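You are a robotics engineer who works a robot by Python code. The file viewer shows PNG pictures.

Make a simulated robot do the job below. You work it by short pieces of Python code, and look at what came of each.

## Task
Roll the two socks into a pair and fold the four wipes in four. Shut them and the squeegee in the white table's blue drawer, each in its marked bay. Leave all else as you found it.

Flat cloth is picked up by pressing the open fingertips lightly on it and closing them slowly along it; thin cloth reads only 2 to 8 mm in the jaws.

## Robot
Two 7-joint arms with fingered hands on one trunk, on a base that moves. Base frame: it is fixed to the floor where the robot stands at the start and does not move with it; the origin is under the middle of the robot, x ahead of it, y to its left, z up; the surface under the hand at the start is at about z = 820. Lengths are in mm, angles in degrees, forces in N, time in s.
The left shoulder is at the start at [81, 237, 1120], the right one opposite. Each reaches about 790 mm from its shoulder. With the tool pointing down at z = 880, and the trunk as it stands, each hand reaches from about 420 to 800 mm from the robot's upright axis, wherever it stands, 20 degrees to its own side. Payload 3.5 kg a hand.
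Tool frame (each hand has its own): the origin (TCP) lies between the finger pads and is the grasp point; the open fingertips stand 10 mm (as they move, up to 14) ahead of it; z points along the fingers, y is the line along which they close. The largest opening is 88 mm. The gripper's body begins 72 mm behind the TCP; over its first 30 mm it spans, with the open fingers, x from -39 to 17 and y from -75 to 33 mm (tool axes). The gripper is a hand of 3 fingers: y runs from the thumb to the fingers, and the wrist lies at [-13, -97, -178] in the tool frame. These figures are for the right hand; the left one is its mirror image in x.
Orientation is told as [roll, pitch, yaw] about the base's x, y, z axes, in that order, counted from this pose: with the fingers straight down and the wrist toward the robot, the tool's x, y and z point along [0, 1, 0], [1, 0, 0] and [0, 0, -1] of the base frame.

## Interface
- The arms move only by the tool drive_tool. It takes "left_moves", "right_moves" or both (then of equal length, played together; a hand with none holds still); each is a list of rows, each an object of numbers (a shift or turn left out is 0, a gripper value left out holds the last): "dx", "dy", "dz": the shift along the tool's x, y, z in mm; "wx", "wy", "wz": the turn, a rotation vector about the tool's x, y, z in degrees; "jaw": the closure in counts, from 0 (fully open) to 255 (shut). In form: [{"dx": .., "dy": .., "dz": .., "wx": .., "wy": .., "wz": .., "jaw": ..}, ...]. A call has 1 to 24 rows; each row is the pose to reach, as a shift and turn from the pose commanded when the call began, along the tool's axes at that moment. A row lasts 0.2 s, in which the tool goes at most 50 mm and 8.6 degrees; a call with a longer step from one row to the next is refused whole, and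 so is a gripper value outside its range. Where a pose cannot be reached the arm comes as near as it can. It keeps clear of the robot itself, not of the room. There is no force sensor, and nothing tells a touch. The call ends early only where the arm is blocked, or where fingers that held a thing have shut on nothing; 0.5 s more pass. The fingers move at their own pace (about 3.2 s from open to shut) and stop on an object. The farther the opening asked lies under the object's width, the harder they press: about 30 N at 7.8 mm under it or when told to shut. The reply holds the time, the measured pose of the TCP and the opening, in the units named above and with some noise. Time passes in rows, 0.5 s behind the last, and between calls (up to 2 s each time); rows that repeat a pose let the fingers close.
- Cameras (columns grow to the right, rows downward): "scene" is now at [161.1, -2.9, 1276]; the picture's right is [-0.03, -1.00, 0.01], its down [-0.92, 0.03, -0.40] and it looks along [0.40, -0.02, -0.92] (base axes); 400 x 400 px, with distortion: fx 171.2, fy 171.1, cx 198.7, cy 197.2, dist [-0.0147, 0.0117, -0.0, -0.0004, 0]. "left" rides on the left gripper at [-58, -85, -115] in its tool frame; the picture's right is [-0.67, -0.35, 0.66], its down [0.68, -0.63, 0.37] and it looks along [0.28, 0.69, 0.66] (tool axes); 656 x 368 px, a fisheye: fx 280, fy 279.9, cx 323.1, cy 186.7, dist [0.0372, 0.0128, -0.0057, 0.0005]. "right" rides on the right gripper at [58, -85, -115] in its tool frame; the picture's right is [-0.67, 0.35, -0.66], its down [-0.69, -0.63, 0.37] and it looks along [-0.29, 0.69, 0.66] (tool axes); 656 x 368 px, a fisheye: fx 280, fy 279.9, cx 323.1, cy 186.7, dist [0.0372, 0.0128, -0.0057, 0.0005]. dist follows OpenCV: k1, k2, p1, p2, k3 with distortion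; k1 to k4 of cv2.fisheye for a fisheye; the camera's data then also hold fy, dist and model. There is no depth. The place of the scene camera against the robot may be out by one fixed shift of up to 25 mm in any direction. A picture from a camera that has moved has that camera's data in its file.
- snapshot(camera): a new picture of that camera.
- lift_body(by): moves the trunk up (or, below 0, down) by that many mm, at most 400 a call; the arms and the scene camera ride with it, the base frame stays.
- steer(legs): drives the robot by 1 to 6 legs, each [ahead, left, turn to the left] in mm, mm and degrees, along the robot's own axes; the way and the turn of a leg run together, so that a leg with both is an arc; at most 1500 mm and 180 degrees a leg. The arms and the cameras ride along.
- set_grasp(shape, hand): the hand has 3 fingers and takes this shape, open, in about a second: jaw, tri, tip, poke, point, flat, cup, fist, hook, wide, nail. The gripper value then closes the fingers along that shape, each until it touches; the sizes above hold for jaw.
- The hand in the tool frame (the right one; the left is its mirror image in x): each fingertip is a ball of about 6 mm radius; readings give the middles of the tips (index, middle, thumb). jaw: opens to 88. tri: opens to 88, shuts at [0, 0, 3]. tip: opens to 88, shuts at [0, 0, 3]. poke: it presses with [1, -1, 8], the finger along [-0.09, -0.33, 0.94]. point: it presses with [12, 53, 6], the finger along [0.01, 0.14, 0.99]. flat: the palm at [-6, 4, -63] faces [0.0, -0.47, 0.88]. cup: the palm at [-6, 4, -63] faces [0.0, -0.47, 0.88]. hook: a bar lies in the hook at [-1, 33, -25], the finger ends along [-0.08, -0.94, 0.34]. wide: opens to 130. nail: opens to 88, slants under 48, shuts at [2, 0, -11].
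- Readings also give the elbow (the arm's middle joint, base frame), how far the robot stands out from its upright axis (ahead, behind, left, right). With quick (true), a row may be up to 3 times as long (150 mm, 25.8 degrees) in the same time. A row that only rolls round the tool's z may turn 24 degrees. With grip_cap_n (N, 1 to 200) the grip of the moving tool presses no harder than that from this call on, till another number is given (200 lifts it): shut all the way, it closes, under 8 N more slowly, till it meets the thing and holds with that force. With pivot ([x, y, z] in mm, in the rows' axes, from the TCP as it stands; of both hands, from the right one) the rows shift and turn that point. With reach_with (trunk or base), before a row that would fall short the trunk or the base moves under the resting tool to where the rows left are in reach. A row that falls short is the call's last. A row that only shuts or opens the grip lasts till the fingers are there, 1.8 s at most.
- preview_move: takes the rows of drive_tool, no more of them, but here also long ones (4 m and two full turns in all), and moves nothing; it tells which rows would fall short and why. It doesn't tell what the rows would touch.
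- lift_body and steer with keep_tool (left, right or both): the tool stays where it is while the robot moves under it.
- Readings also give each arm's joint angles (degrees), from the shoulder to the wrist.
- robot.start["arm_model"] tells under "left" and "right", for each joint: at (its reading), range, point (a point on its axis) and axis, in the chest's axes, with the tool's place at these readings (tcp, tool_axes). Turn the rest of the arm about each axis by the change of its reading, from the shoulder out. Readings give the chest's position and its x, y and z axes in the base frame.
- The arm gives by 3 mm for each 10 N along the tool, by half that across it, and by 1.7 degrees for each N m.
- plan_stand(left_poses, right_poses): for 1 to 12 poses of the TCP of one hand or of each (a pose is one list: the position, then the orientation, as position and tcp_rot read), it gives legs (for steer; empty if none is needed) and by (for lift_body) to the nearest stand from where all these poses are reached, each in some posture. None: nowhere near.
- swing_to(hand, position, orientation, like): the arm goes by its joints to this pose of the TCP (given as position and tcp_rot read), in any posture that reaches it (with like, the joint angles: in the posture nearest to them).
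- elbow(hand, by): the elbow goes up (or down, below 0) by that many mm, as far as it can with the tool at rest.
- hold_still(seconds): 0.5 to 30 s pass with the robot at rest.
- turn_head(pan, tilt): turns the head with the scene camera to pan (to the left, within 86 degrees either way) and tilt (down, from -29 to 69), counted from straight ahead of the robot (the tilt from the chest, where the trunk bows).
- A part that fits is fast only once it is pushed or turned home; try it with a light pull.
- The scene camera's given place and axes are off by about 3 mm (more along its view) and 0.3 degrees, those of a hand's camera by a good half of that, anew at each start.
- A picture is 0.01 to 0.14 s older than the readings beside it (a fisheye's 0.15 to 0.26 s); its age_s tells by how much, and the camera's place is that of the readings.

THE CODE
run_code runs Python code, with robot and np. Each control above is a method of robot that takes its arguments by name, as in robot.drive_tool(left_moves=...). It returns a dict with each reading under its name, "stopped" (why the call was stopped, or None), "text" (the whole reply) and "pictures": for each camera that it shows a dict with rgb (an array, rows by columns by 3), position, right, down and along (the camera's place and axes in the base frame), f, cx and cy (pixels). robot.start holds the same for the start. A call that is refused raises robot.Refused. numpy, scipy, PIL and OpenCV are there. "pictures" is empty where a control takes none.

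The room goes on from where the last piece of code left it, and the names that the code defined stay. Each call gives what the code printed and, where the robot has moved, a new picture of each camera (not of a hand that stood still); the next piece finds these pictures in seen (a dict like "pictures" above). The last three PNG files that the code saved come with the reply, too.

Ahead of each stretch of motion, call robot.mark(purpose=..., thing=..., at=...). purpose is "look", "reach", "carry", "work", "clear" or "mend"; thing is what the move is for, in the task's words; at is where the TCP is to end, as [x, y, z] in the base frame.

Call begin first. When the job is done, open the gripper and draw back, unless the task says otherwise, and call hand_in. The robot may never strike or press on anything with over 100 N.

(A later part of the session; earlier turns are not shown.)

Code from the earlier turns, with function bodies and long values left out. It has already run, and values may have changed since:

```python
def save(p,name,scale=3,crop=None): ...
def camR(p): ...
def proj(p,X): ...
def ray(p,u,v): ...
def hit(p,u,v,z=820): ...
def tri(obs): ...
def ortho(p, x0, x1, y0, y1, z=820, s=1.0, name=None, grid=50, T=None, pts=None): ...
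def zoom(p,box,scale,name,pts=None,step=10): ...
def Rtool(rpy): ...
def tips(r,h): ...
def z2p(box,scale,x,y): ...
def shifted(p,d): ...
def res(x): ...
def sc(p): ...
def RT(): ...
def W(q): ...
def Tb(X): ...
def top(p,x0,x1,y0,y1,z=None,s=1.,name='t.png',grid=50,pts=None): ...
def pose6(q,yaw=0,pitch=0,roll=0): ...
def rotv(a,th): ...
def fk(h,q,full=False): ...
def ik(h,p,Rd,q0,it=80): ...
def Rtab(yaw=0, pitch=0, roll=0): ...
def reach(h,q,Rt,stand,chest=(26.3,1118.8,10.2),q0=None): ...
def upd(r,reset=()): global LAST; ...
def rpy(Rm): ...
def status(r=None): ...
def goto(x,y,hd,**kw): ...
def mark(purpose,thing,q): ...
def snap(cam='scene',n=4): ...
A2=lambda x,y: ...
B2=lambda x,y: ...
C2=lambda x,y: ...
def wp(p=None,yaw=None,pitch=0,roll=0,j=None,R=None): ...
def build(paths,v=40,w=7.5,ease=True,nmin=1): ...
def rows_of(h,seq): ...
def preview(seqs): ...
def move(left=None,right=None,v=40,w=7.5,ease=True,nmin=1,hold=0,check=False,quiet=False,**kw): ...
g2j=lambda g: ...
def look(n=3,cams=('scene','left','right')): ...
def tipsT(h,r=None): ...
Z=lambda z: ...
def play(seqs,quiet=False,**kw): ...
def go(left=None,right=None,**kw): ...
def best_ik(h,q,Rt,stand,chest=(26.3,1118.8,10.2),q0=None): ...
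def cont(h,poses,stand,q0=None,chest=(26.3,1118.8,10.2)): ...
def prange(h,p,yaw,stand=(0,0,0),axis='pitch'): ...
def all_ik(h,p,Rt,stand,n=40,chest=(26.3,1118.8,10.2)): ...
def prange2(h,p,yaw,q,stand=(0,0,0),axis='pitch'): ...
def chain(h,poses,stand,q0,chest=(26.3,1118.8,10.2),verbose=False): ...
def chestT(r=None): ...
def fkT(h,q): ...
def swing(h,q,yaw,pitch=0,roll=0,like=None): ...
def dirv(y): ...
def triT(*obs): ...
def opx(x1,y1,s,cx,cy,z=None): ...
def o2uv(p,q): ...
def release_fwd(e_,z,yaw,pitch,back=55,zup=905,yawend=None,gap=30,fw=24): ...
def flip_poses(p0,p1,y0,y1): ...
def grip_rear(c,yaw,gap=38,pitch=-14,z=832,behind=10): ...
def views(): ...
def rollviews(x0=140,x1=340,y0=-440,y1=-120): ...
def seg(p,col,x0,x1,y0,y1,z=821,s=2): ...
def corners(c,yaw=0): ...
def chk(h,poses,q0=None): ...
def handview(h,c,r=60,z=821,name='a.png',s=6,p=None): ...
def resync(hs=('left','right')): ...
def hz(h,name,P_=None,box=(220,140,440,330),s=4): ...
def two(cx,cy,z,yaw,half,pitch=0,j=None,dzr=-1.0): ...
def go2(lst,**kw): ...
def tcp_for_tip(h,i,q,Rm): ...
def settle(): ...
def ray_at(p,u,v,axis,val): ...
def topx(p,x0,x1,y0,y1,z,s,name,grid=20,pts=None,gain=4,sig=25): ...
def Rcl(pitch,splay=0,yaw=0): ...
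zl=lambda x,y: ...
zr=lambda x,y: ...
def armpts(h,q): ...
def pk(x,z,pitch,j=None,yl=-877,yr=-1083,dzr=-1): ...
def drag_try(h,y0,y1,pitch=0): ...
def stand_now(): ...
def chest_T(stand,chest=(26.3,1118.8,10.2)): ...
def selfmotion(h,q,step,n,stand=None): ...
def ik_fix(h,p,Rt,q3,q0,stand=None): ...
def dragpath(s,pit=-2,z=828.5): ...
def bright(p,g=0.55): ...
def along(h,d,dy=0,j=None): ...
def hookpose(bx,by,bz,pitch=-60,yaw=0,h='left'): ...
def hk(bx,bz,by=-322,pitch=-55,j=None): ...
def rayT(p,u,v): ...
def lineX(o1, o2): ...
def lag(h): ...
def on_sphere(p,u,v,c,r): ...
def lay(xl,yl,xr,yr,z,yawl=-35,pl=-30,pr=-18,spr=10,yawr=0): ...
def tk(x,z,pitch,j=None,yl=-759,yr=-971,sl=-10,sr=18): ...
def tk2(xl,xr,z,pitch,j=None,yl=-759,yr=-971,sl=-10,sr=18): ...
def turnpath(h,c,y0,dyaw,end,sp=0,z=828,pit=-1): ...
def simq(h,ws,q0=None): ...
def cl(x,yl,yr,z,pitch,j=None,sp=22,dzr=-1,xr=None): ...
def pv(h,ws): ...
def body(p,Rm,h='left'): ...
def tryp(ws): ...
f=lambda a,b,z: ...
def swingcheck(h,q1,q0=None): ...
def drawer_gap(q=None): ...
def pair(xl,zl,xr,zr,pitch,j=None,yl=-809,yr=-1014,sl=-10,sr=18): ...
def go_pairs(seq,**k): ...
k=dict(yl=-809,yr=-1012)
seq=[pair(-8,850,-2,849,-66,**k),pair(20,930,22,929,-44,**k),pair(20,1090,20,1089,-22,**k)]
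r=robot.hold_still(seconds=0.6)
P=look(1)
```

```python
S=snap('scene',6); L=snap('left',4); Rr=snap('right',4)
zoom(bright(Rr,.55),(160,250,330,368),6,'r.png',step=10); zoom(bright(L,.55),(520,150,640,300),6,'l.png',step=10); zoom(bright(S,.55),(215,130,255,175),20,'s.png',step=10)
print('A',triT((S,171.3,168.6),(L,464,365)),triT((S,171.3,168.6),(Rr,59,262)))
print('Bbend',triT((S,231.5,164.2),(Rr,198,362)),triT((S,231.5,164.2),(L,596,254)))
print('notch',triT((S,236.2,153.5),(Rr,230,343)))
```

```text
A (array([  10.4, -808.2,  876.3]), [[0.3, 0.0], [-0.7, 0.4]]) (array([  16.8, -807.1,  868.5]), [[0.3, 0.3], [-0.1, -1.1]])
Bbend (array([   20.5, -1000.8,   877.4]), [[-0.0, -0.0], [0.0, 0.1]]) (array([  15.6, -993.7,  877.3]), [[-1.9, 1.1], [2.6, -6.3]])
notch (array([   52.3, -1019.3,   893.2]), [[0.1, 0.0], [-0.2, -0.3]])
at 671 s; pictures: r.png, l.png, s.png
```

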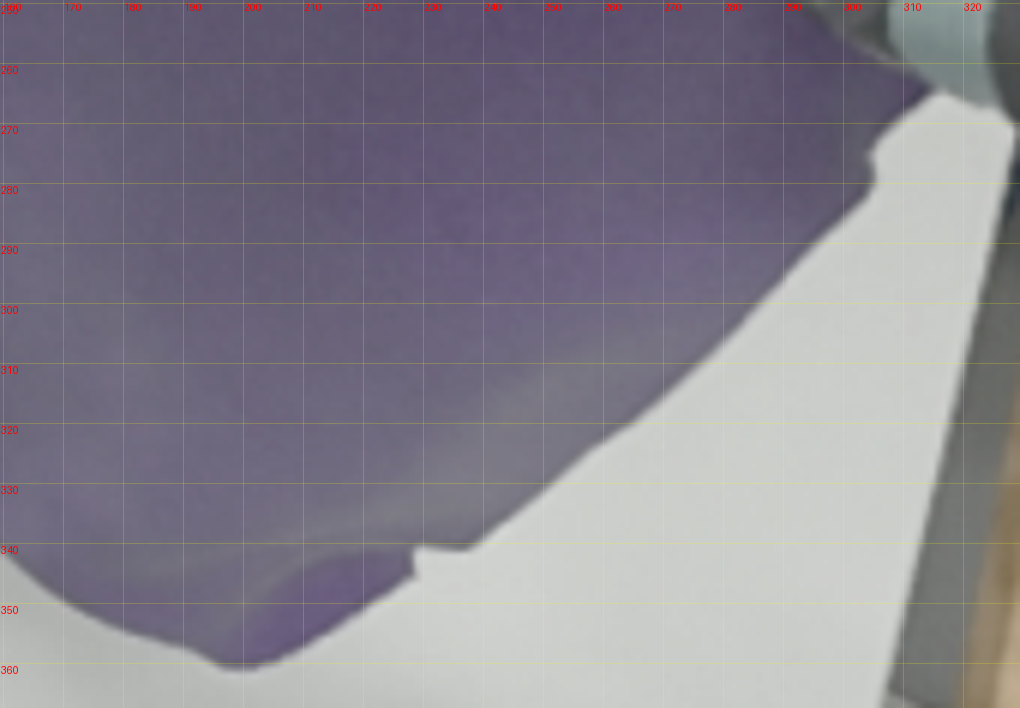

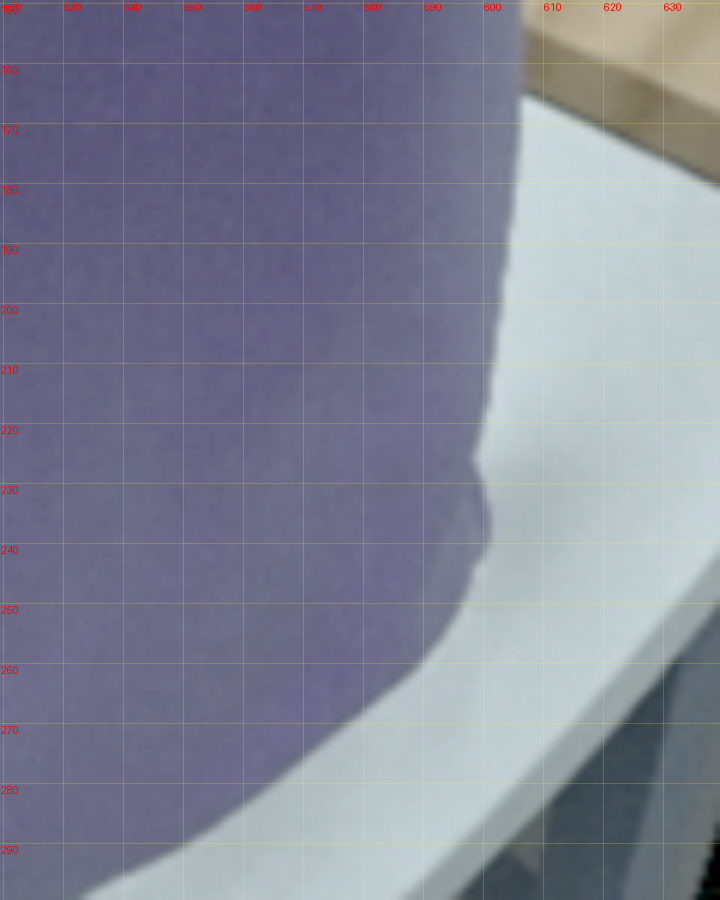

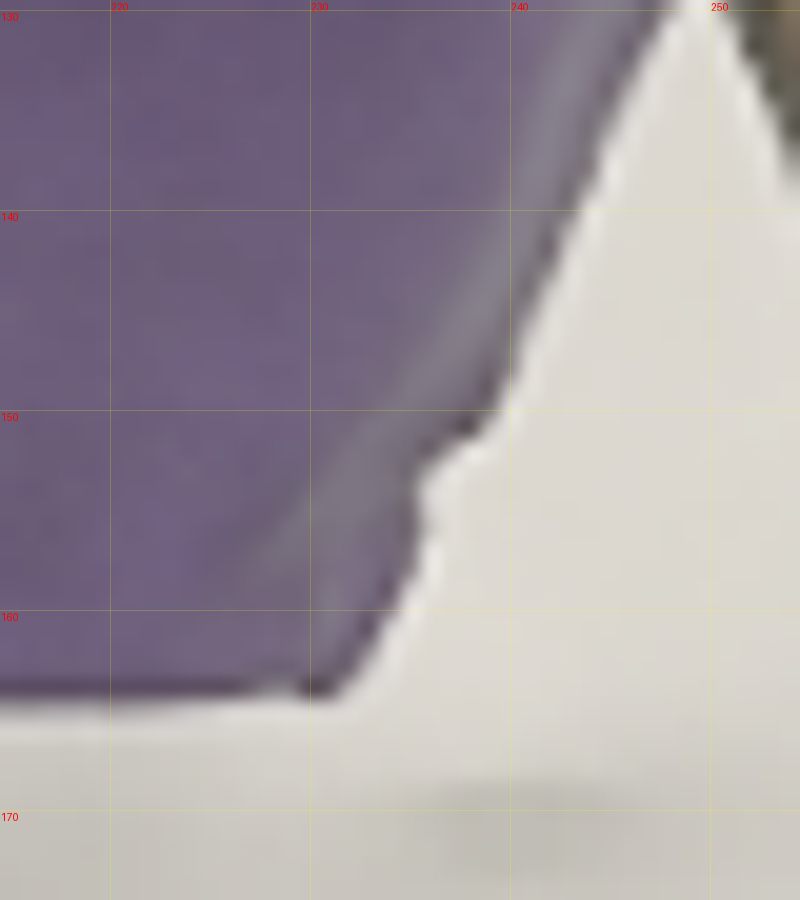

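```python
k=dict(yl=-808,yr=-1013)
def pr(x,z,p,j=None): return pair(x,z,x,z-1,p,j,**k)
seq=[pr(-46,1062,-22),pr(-50,965,-24),pr(0,958,-22),pr(50,962,-22),pr(98,945,-22),pr(132,922,-22)]
r=go_pairs(seq,v=22)
print(drawer_gap())
P=look(3); save(bright(P['left'],.7),'l.png',1.6); save(bright(P['right'],.7),'r.png',1.6); topx(bright(P['scene'],.8),-80,240,-1100,-760,821,3,'t.png',grid=20,gain=2)
```

```text
t 675.0 stopped None stand [-554. -868.] 0.2 chest z 1117.6
  left [ 132.6 -808.6  921.7] cmd [ 132. -808.  922.] rpy [-10.  -22.   -0.1] gap 0.0 [[-6.3, 2.3, 3.2], [10.0, -3.8, 1.9], [-0.7, -5.0, 2.4]] q [84, 42, -74, 86, 43, -64, 103]
  right [  132.7 -1015.6   919.5] cmd [  132. -1013.   921.] rpy [ 18. -22.   0.] gap 2.9 [[4.6, 6.0, 2.9], [-9.2, 5.0, 1.8], [0.9, -4.2, 0.4]] q [69, 54, -58, 90, 44, -48, 85]
(280, [-185.0, -529.0, 1084.0])
at 676 s; pictures: scene, right, left, l.png, r.png, t.png
```

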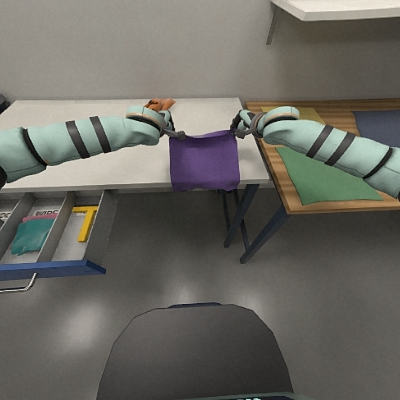

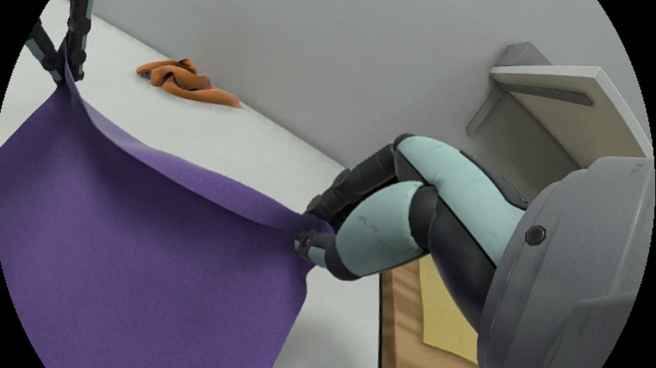

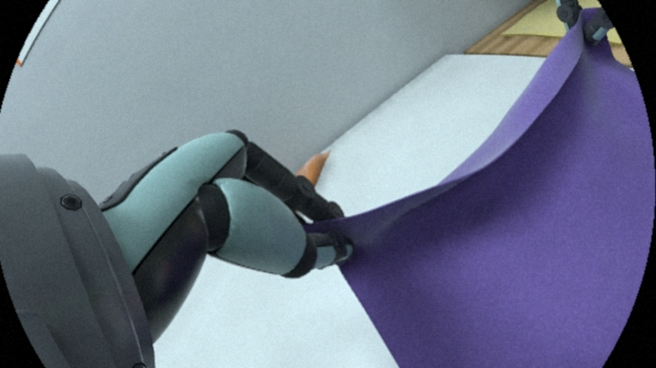

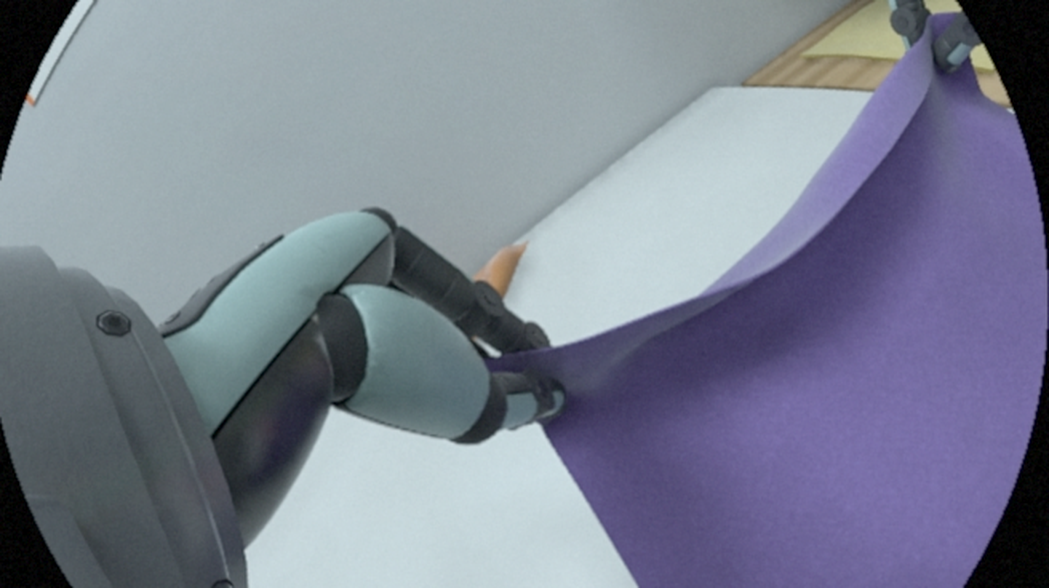

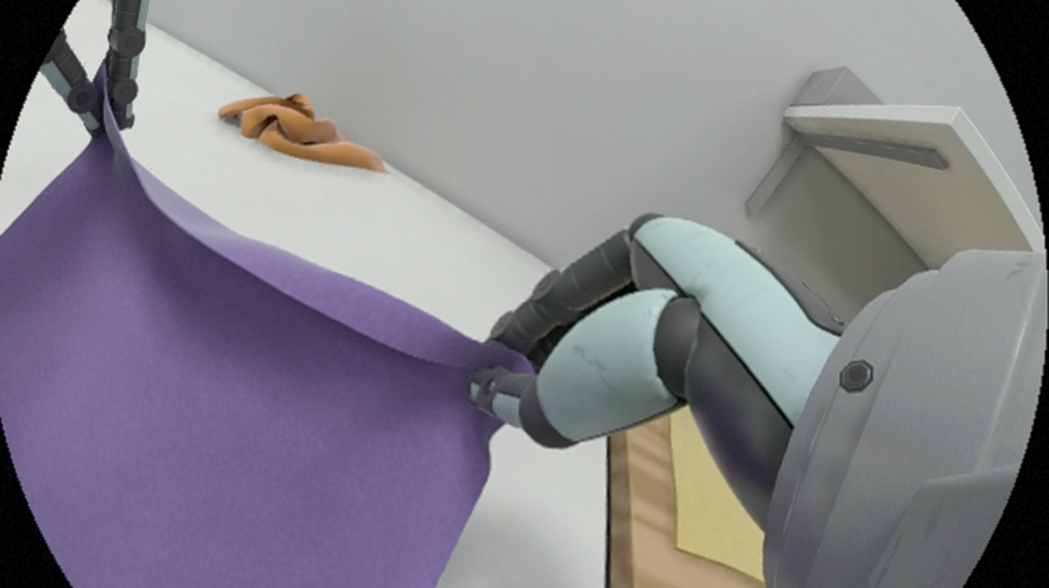

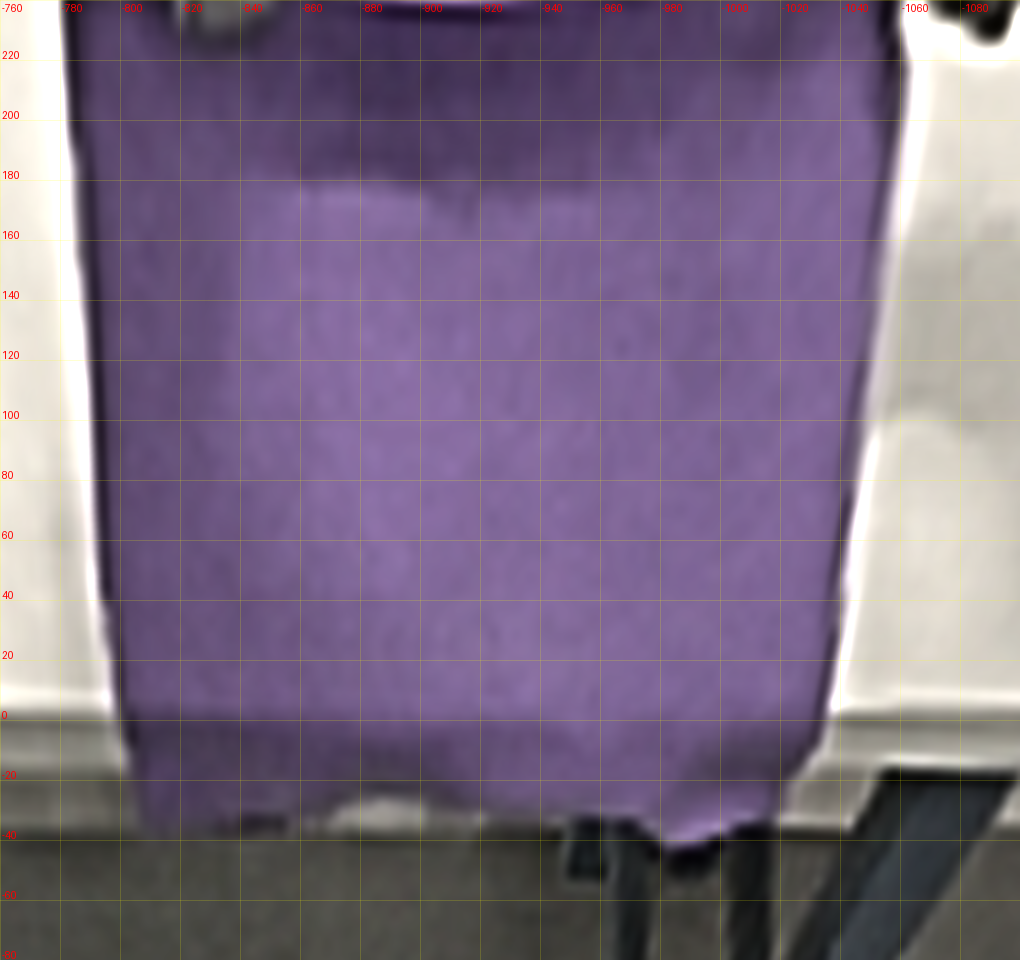

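```python
r=go_pairs([pr(172,922,-22)],v=16)
P=look(3); topx(bright(P['scene'],.8),-80,240,-1100,-760,821,3,'t.png',grid=20,gain=2)
```

```text
t 676.9 stopped None stand [-554. -868.] 0.2 chest z 1118.0
  left [ 173.  -808.5  922.6] cmd [ 172. -808.  922.] rpy [-10.  -22.1  -0.1] gap 0.0 [[-6.3, 2.3, 3.2], [10.0, -3.8, 1.9], [-0.7, -5.0, 2.4]] q [86, 37, -74, 73, 44, -55, 95]
  right [  172.4 -1016.2   919.9] cmd [  172. -1013.   921.] rpy [ 18. -22.   0.] gap 2.9 [[4.6, 6.0, 2.9], [-9.2, 5.0, 1.8], [0.9, -4.2, 0.4]] q [74, 49, -62, 77, 48, -41, 77]
at 677 s; pictures: scene, right, left, t.png
```

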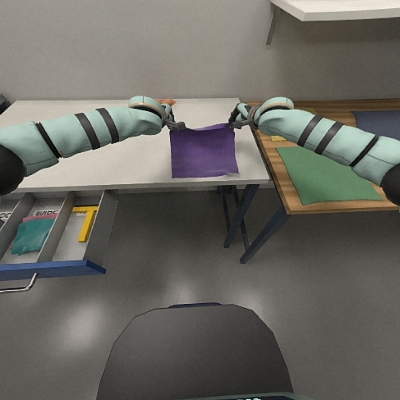

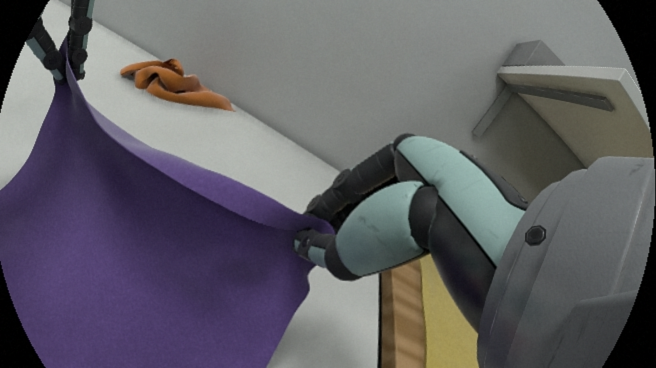

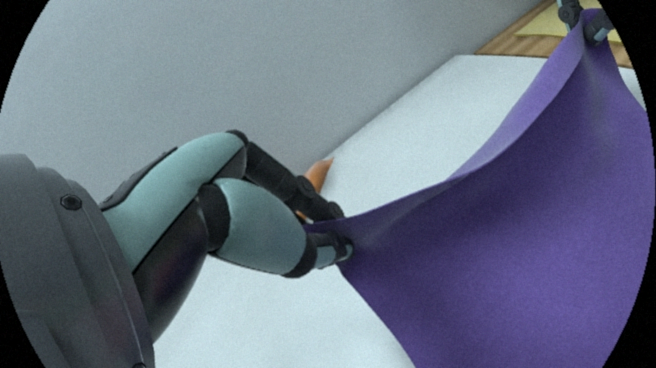

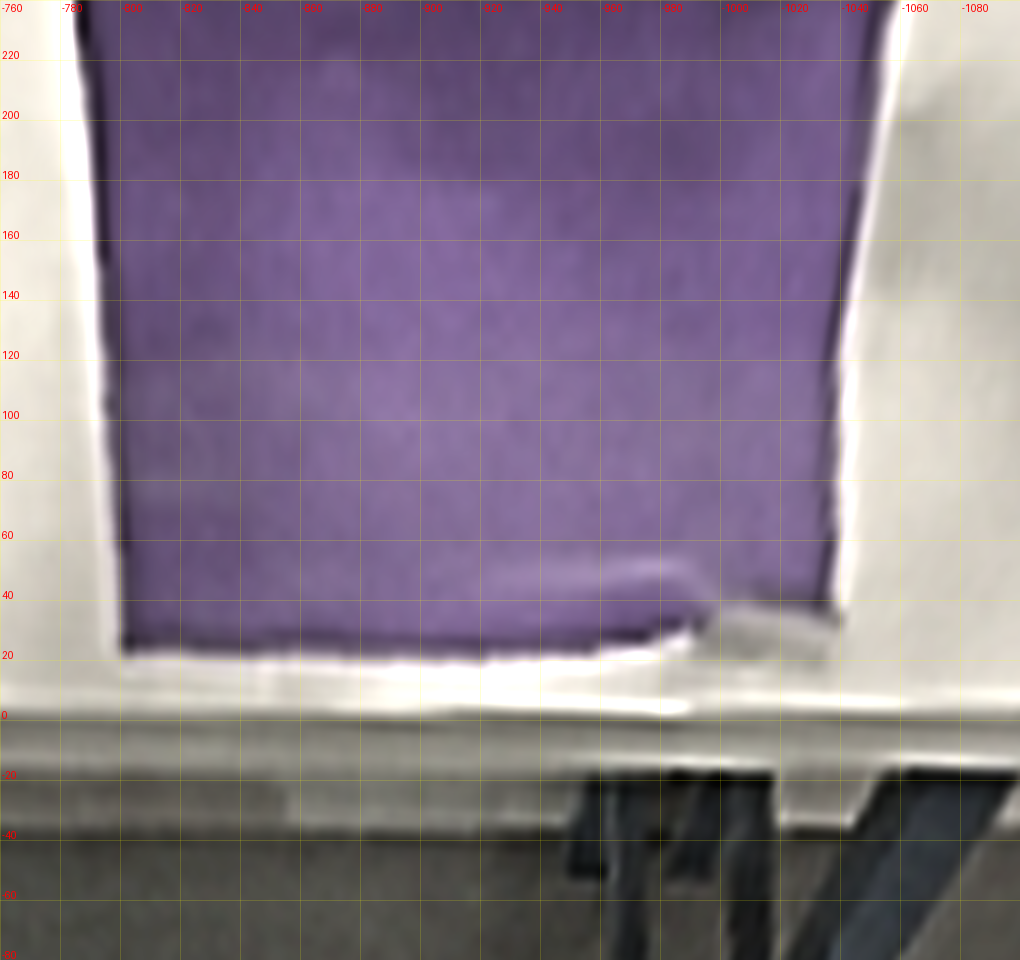

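```python
mark('work','purple wipe',(38,-918,841))
k=dict(yl=-815,yr=-1019)
seq=[pr(138,920,-26),pr(104,904,-36),pr(72,878,-48),pr(50,854,-56),pr(42,843,-58)]
r=go_pairs(seq,v=20)
print(drawer_gap())
P=look(3); save(bright(P['left'],.7),'l.png',1.6); save(bright(P['right'],.7),'r.png',1.6); topx(bright(P['scene'],.8),-40,200,-1080,-760,825,3.2,'t.png',grid=20,gain=2)
```

```text
t 679.2 stopped None stand [-554. -868.] 0.2 chest z 1117.2
  left [  42.3 -815.7  843. ] cmd [  42. -815.  843.] rpy [-10.  -58.1   0.1] gap 0.0 [[-6.3, 2.3, 3.2], [10.0, -3.8, 1.9], [1.2, -6.2, 3.2]] q [58, 36, -79, 96, -23, -84, 139]
  right [   42.9 -1022.    840.5] cmd [   42. -1019.   842.] rpy [ 17.8 -57.9   0.1] gap 2.9 [[4.6, 6.0, 2.9], [-8.9, 4.2, 2.2], [0.9, -4.2, 0.4]] q [24, 35, -33, 99, -59, -29, 118]
(118, [-246.0, -516.0, 950.0])
at 679 s; pictures: scene, right, left, l.png, r.png, t.png
```

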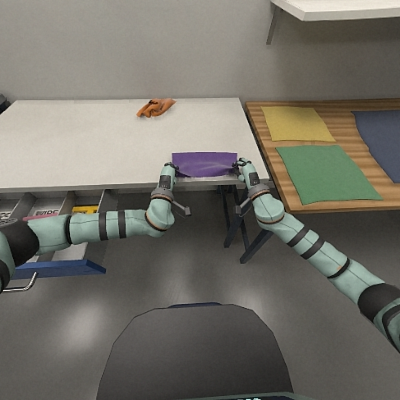

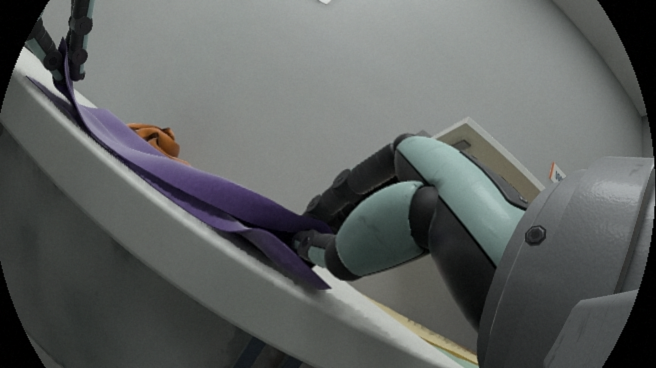

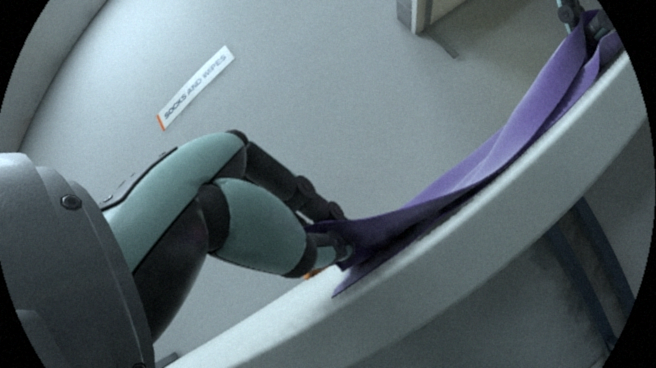

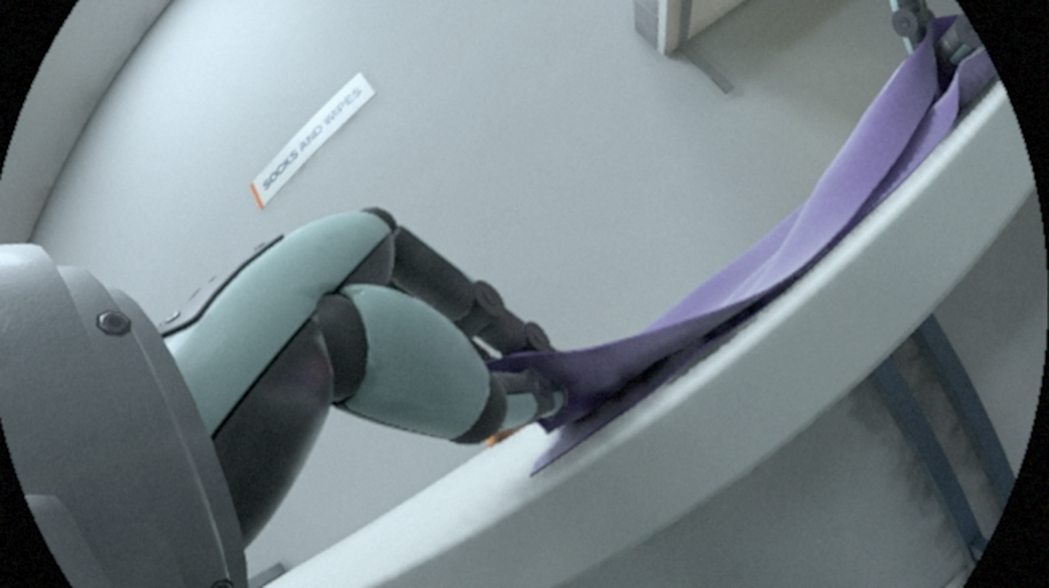

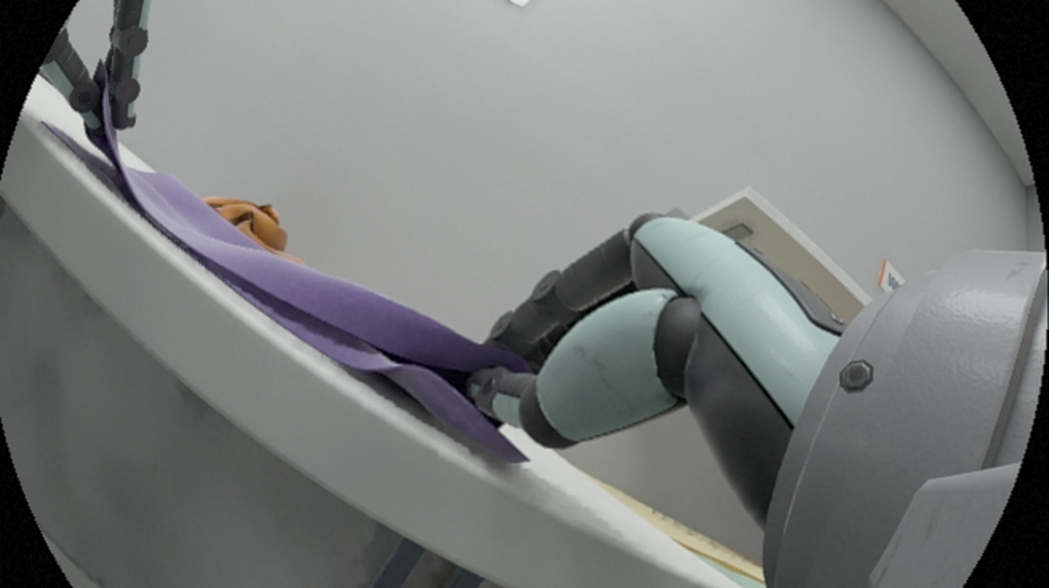

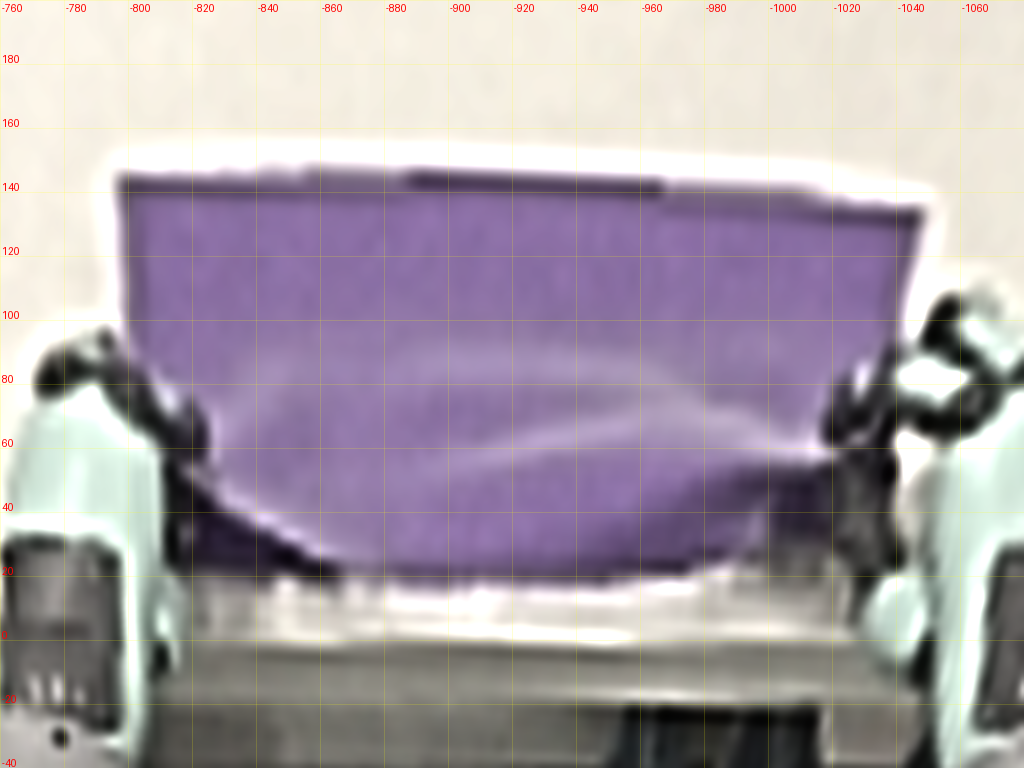

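```python
L=P['left']; Rr=P['right']
print('BL',triT((L,333,297),(Rr,26,77)))
print('TL',triT((L,304,226),(Rr,63,37)))
print('BR',ray_at(Rr,331,288,2,826),ray_at(Rr,331,288,2,823))
zoom(bright(L,.55),(280,190,440,310),6,'l.png',step=10); zoom(bright(Rr,.55),(200,190,360,310),6,'r.png',step=10)
```

```text
BL (array([  28. , -799.2,  818.5]), [[0.7, 1.3], [0.8, -0.7]])
TL (array([  24.9, -809.6,  855.9]), [[1.2, 1.7], [0.9, -1.3]])
BR [    8. -1037.   826.] [   42. -1047.   823.]
at 679 s; pictures: l.png, r.png
```

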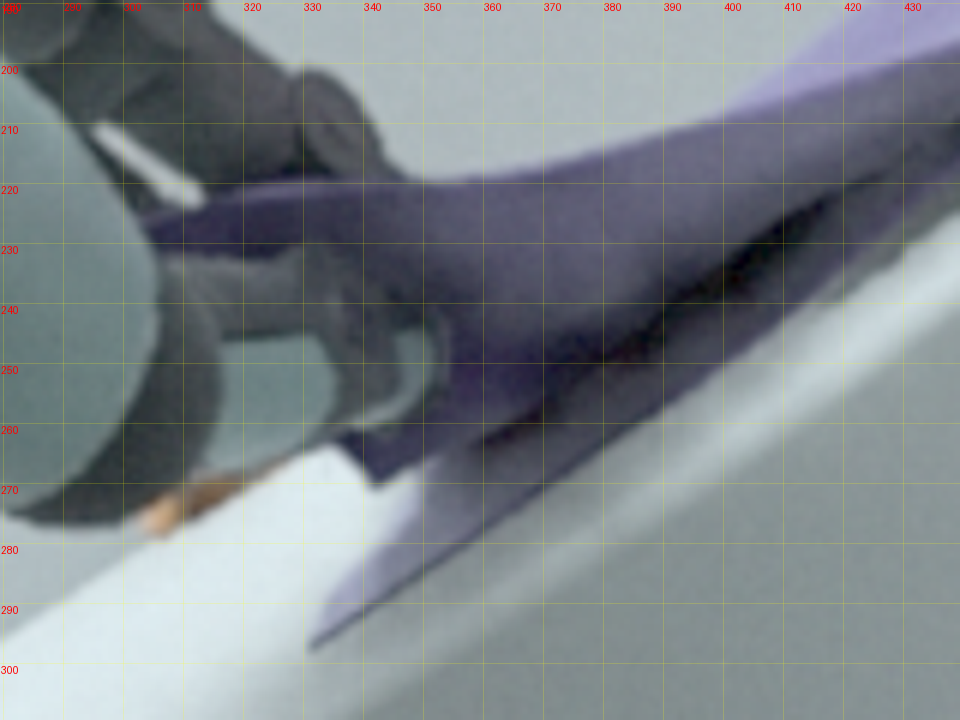

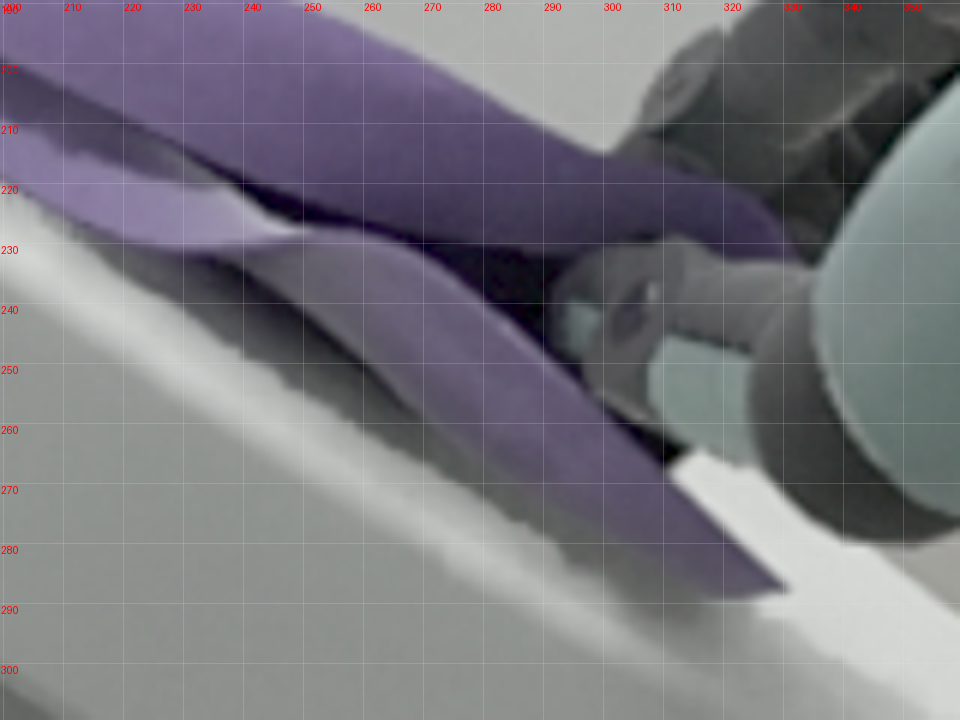

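```python
k=dict(yl=-808,yr=-1020)
r=go_pairs([pr(41,842,-58)],v=8,quiet=True)
mark('clear','purple wipe',(41,-760,850))
r=go_pairs([pr(41,845,-58,g2j(16))],hold=1,grip_cap_n=200,quiet=True)
Lw=[wp((41,-768,847),R=Rcl(-58,-10)),wp((35,-735,880),R=Rcl(-50,-8),j=g2j(40))]
Rw=[wp((41,-1064,846),R=Rcl(-58,18)),wp((45,-1075,890),R=Rcl(-45,14),j=g2j(40))]
print(drawer_gap(simq('left',Lw)[2]))
r=go(left=Lw,right=Rw,v=18)
print(drawer_gap())
P=look(3); save(bright(P['left'],.7),'l.png',1.6); save(bright(P['right'],.7),'r.png',1.6); topx(bright(P['scene'],.8),-40,200,-1080,-760,825,3.2,'t.png',grid=20,gain=2)
```

```text
(156, [-259.0, -444.0, 1005.0])
t 684.1 stopped None stand [-554. -868.] 0.2 chest z 1117.7
  left [  35.6 -735.8  879.8] cmd [  35. -735.  880.] rpy [ -8.4 -50.2   0. ] gap 39.6 [[-4.9, 25.8, 2.1], [8.8, 25.6, 2.7], [-0.1, -25.2, 2.2]] q [60, 54, -76, 112, -10, -80, 133]
  right [   45.4 -1078.3   888.9] cmd [   45. -1075.   890.] rpy [ 13.6 -44.8   0.1] gap 38.6 [[4.5, 24.4, 3.9], [-9.2, 25.7, 3.5], [0.4, -25.3, 2.3]] q [34, 57, -38, 112, -9, -44, 102]
(157, [-261.0, -441.0, 1006.0])
at 684 s; pictures: scene, right, left, l.png, r.png, t.png
```

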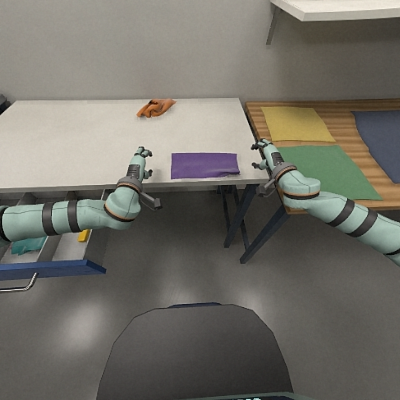

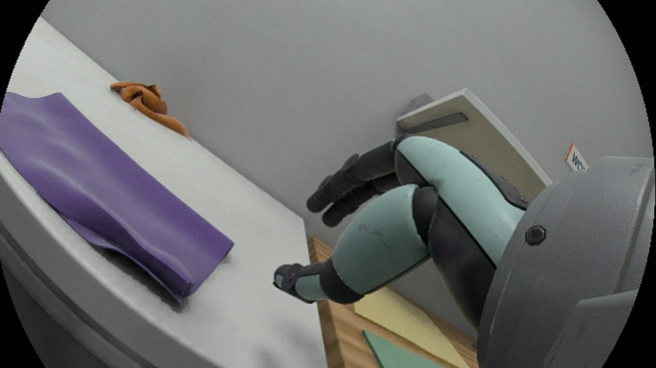

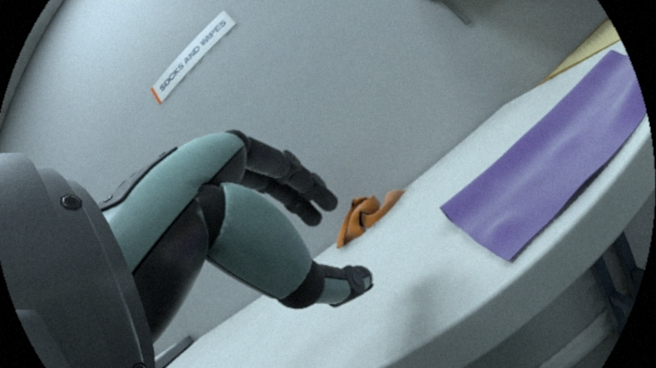

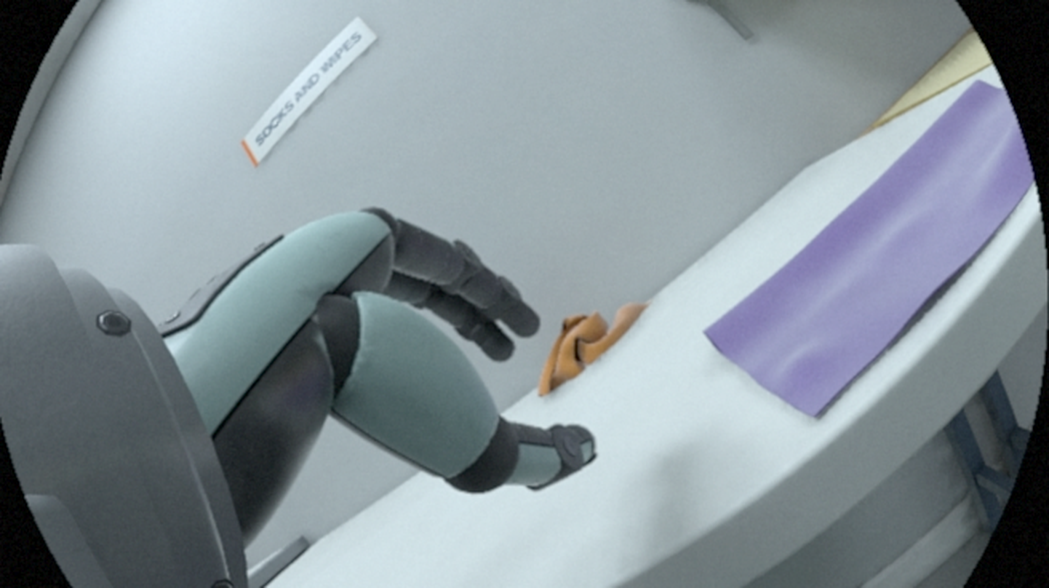

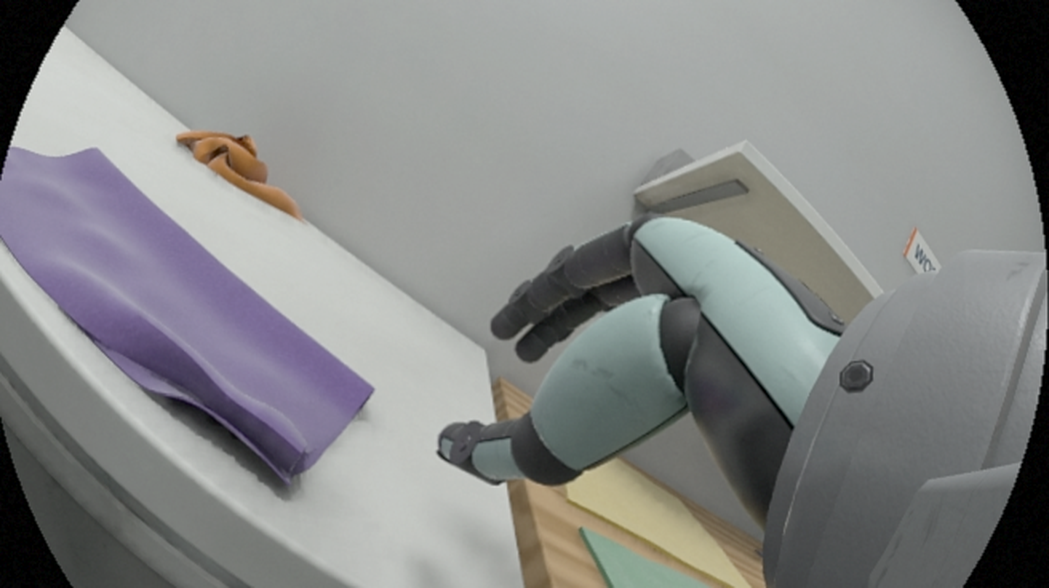

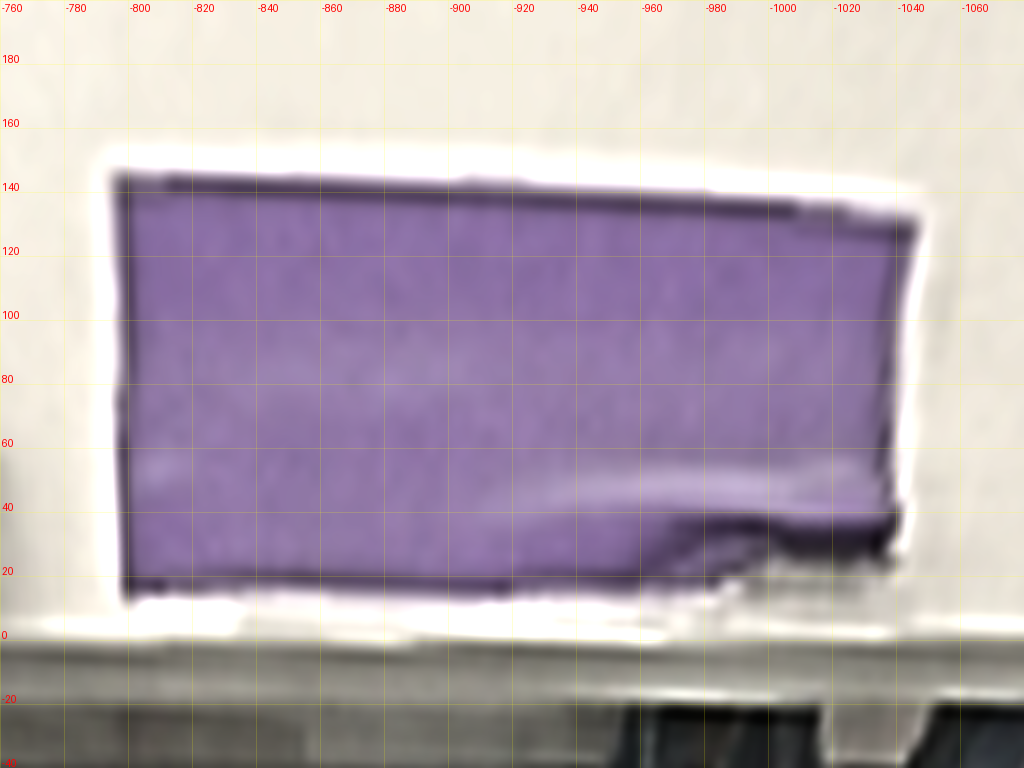

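```python
cx_,cy_=80,-920
A=[wp((62,-1000,895),R=Rcl(-22,6,25),j=0),wp((cx_,cy_,862),62,-3,j=0),wp((cx_,cy_,827),65,-2,j=0)]
T=[wp((100,-919,827),40,-2),wp((112,-918,827),12,-2),wp((106,-917,827),-15,-2),wp((93,-916,827),-38,-2)]
print(pv('right',A),simq('right',A)); print(simq('right',A+T))
```

```text
every row is in reach (np.float64(0.3), 17, array([ 86.,  37., -85.,  60., 128., -46., -26.]))
(np.float64(0.3), 17, array([ 113.,   10., -134.,   56.,  114.,  -65.,  129.]))
at 684 s; pictures: scene
```

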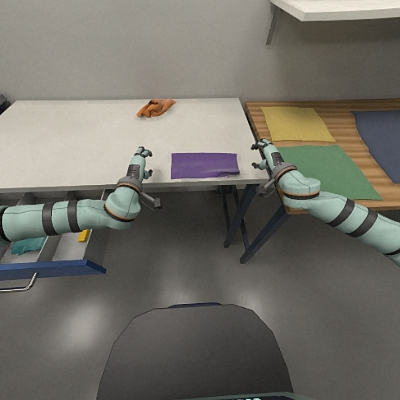

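```python
A=[wp((58,-1020,900),R=Rcl(-16,2,8),j=0),wp((cx_-4,cy_-15,872),48,-3,j=0),wp((cx_,cy_,845),64,-2,j=0),wp((cx_,cy_,827),65,-2,j=0)]
print(pv('right',A),simq('right',A))
mark('reach','purple wipe',(cx_,cy_,827))
r=go(right=A,v=30,w=8)
print(lag('right'),tipsT('right'))
mark('work','purple wipe',(93,-916,827))
T=[wp((100,-919,826.5),40,-2),wp((112,-918,826.5),12,-2),wp((108,-917,826.5),-14,-2),wp((100,-916,826.5),-28,-2)]
r=go(right=T,v=14,w=6)
P=look(2); save(bright(P['right'],.7),'r.png',1.6); topx(bright(P['scene'],.8),-80,260,-1080,-760,825,3,'t.png',grid=20,gain=2)
```

```text
every row is in reach (np.float64(0.1), 46, array([ 76.,  33., -61.,  59., 109., -60., -18.]))
t 688.1 stopped None stand [-554. -868.] 0.2 chest z 1117.6
  left [  34.9 -734.9  880. ] cmd [  35. -735.  880.] rpy [ -8.5 -50.3   0.1] gap 39.8 [[-4.9, 25.8, 2.1], [8.8, 25.6, 2.7], [-0.1, -25.2, 2.2]] q [60, 54, -76, 113, -10, -80, 133]
  right [  80.1 -921.6  827.6] cmd [  80. -920.  827.] rpy [-0.1 -1.6 65.1] gap 87.8 [[5.1, 49.1, 1.4], [-8.4, 49.7, 3.4], [-0.4, -50.4, 0.5]] q [75, 34, -59, 61, 107, -62, -17]
[ 0.1 -1.6  0.6] [[  96.17314569 -874.87914635  827.56260273]
 [ 108.69714539 -879.97052115  825.60369127]
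 [  59.27303219 -967.43290702  825.69364297]]
t 692.0 stopped None stand [-554. -868.] 0.2 chest z 1117.5
  left [  35.3 -735.2  879.9] cmd [  35. -735.  880.] rpy [ -8.5 -50.3   0. ] gap 39.8 [[-4.9, 25.8, 2.1], [8.8, 25.6, 2.7], [-0.1, -25.2, 2.2]] q [60, 54, -76, 112, -10, -80, 133]
  right [ 100.8 -918.7  827.5] cmd [ 100.  -916.   826.5] rpy [ -0.2  -1.4 -27.8] gap 81.8 [[5.1, 49.1, 1.4], [-8.4, 49.7, 3.4], [1.2, -50.3, 1.0]] q [83, 21, -71, 62, 67, -98, 119]
at 694 s; pictures: scene, right, r.png, t.png
```

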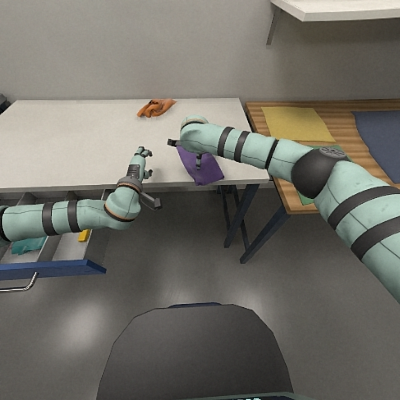

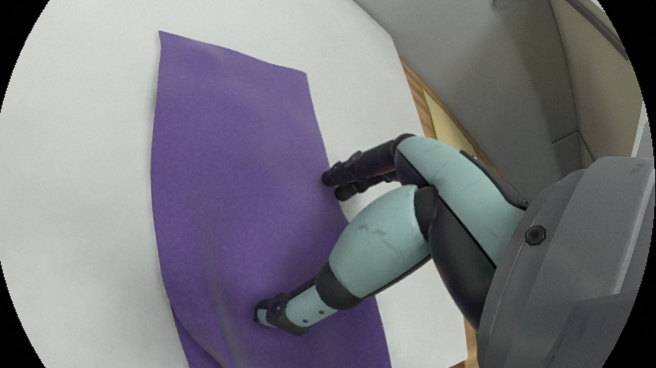

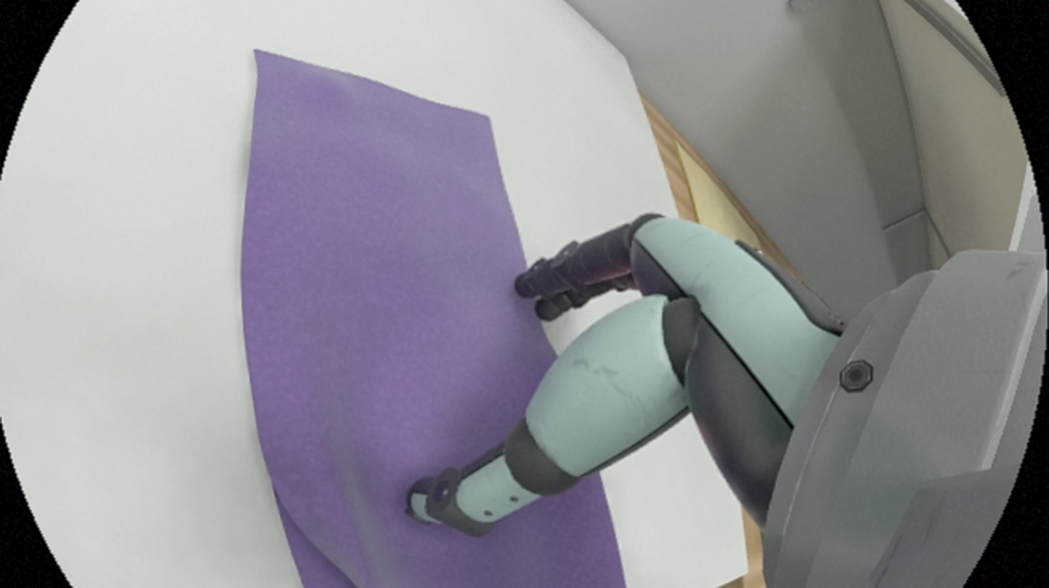

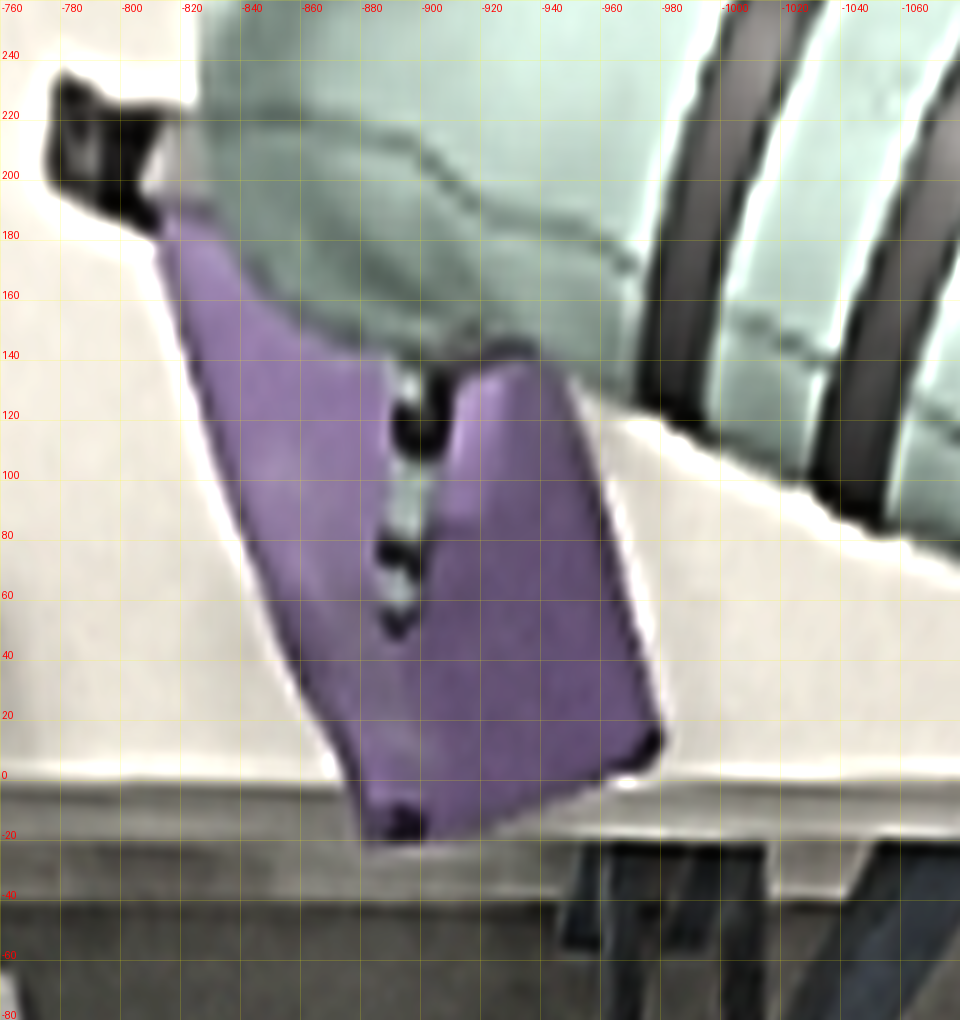

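```python
Rr=P['right']
print([ray_at(Rr,u,v,2,824).tolist() for u,v in[(159,31),(306,73),(152,170),(170,300),(390,366),(322,170)]])
```

```text
[[198.0, -801.0, 824.0], [242.0, -914.0, 824.0], [110.0, -830.0, 824.0], [58.0, -849.0, 824.0], [24.0, -986.0, 824.0], [151.0, -930.0, 824.0]]
at 694 s; pictures: none, as the robot has not moved
```

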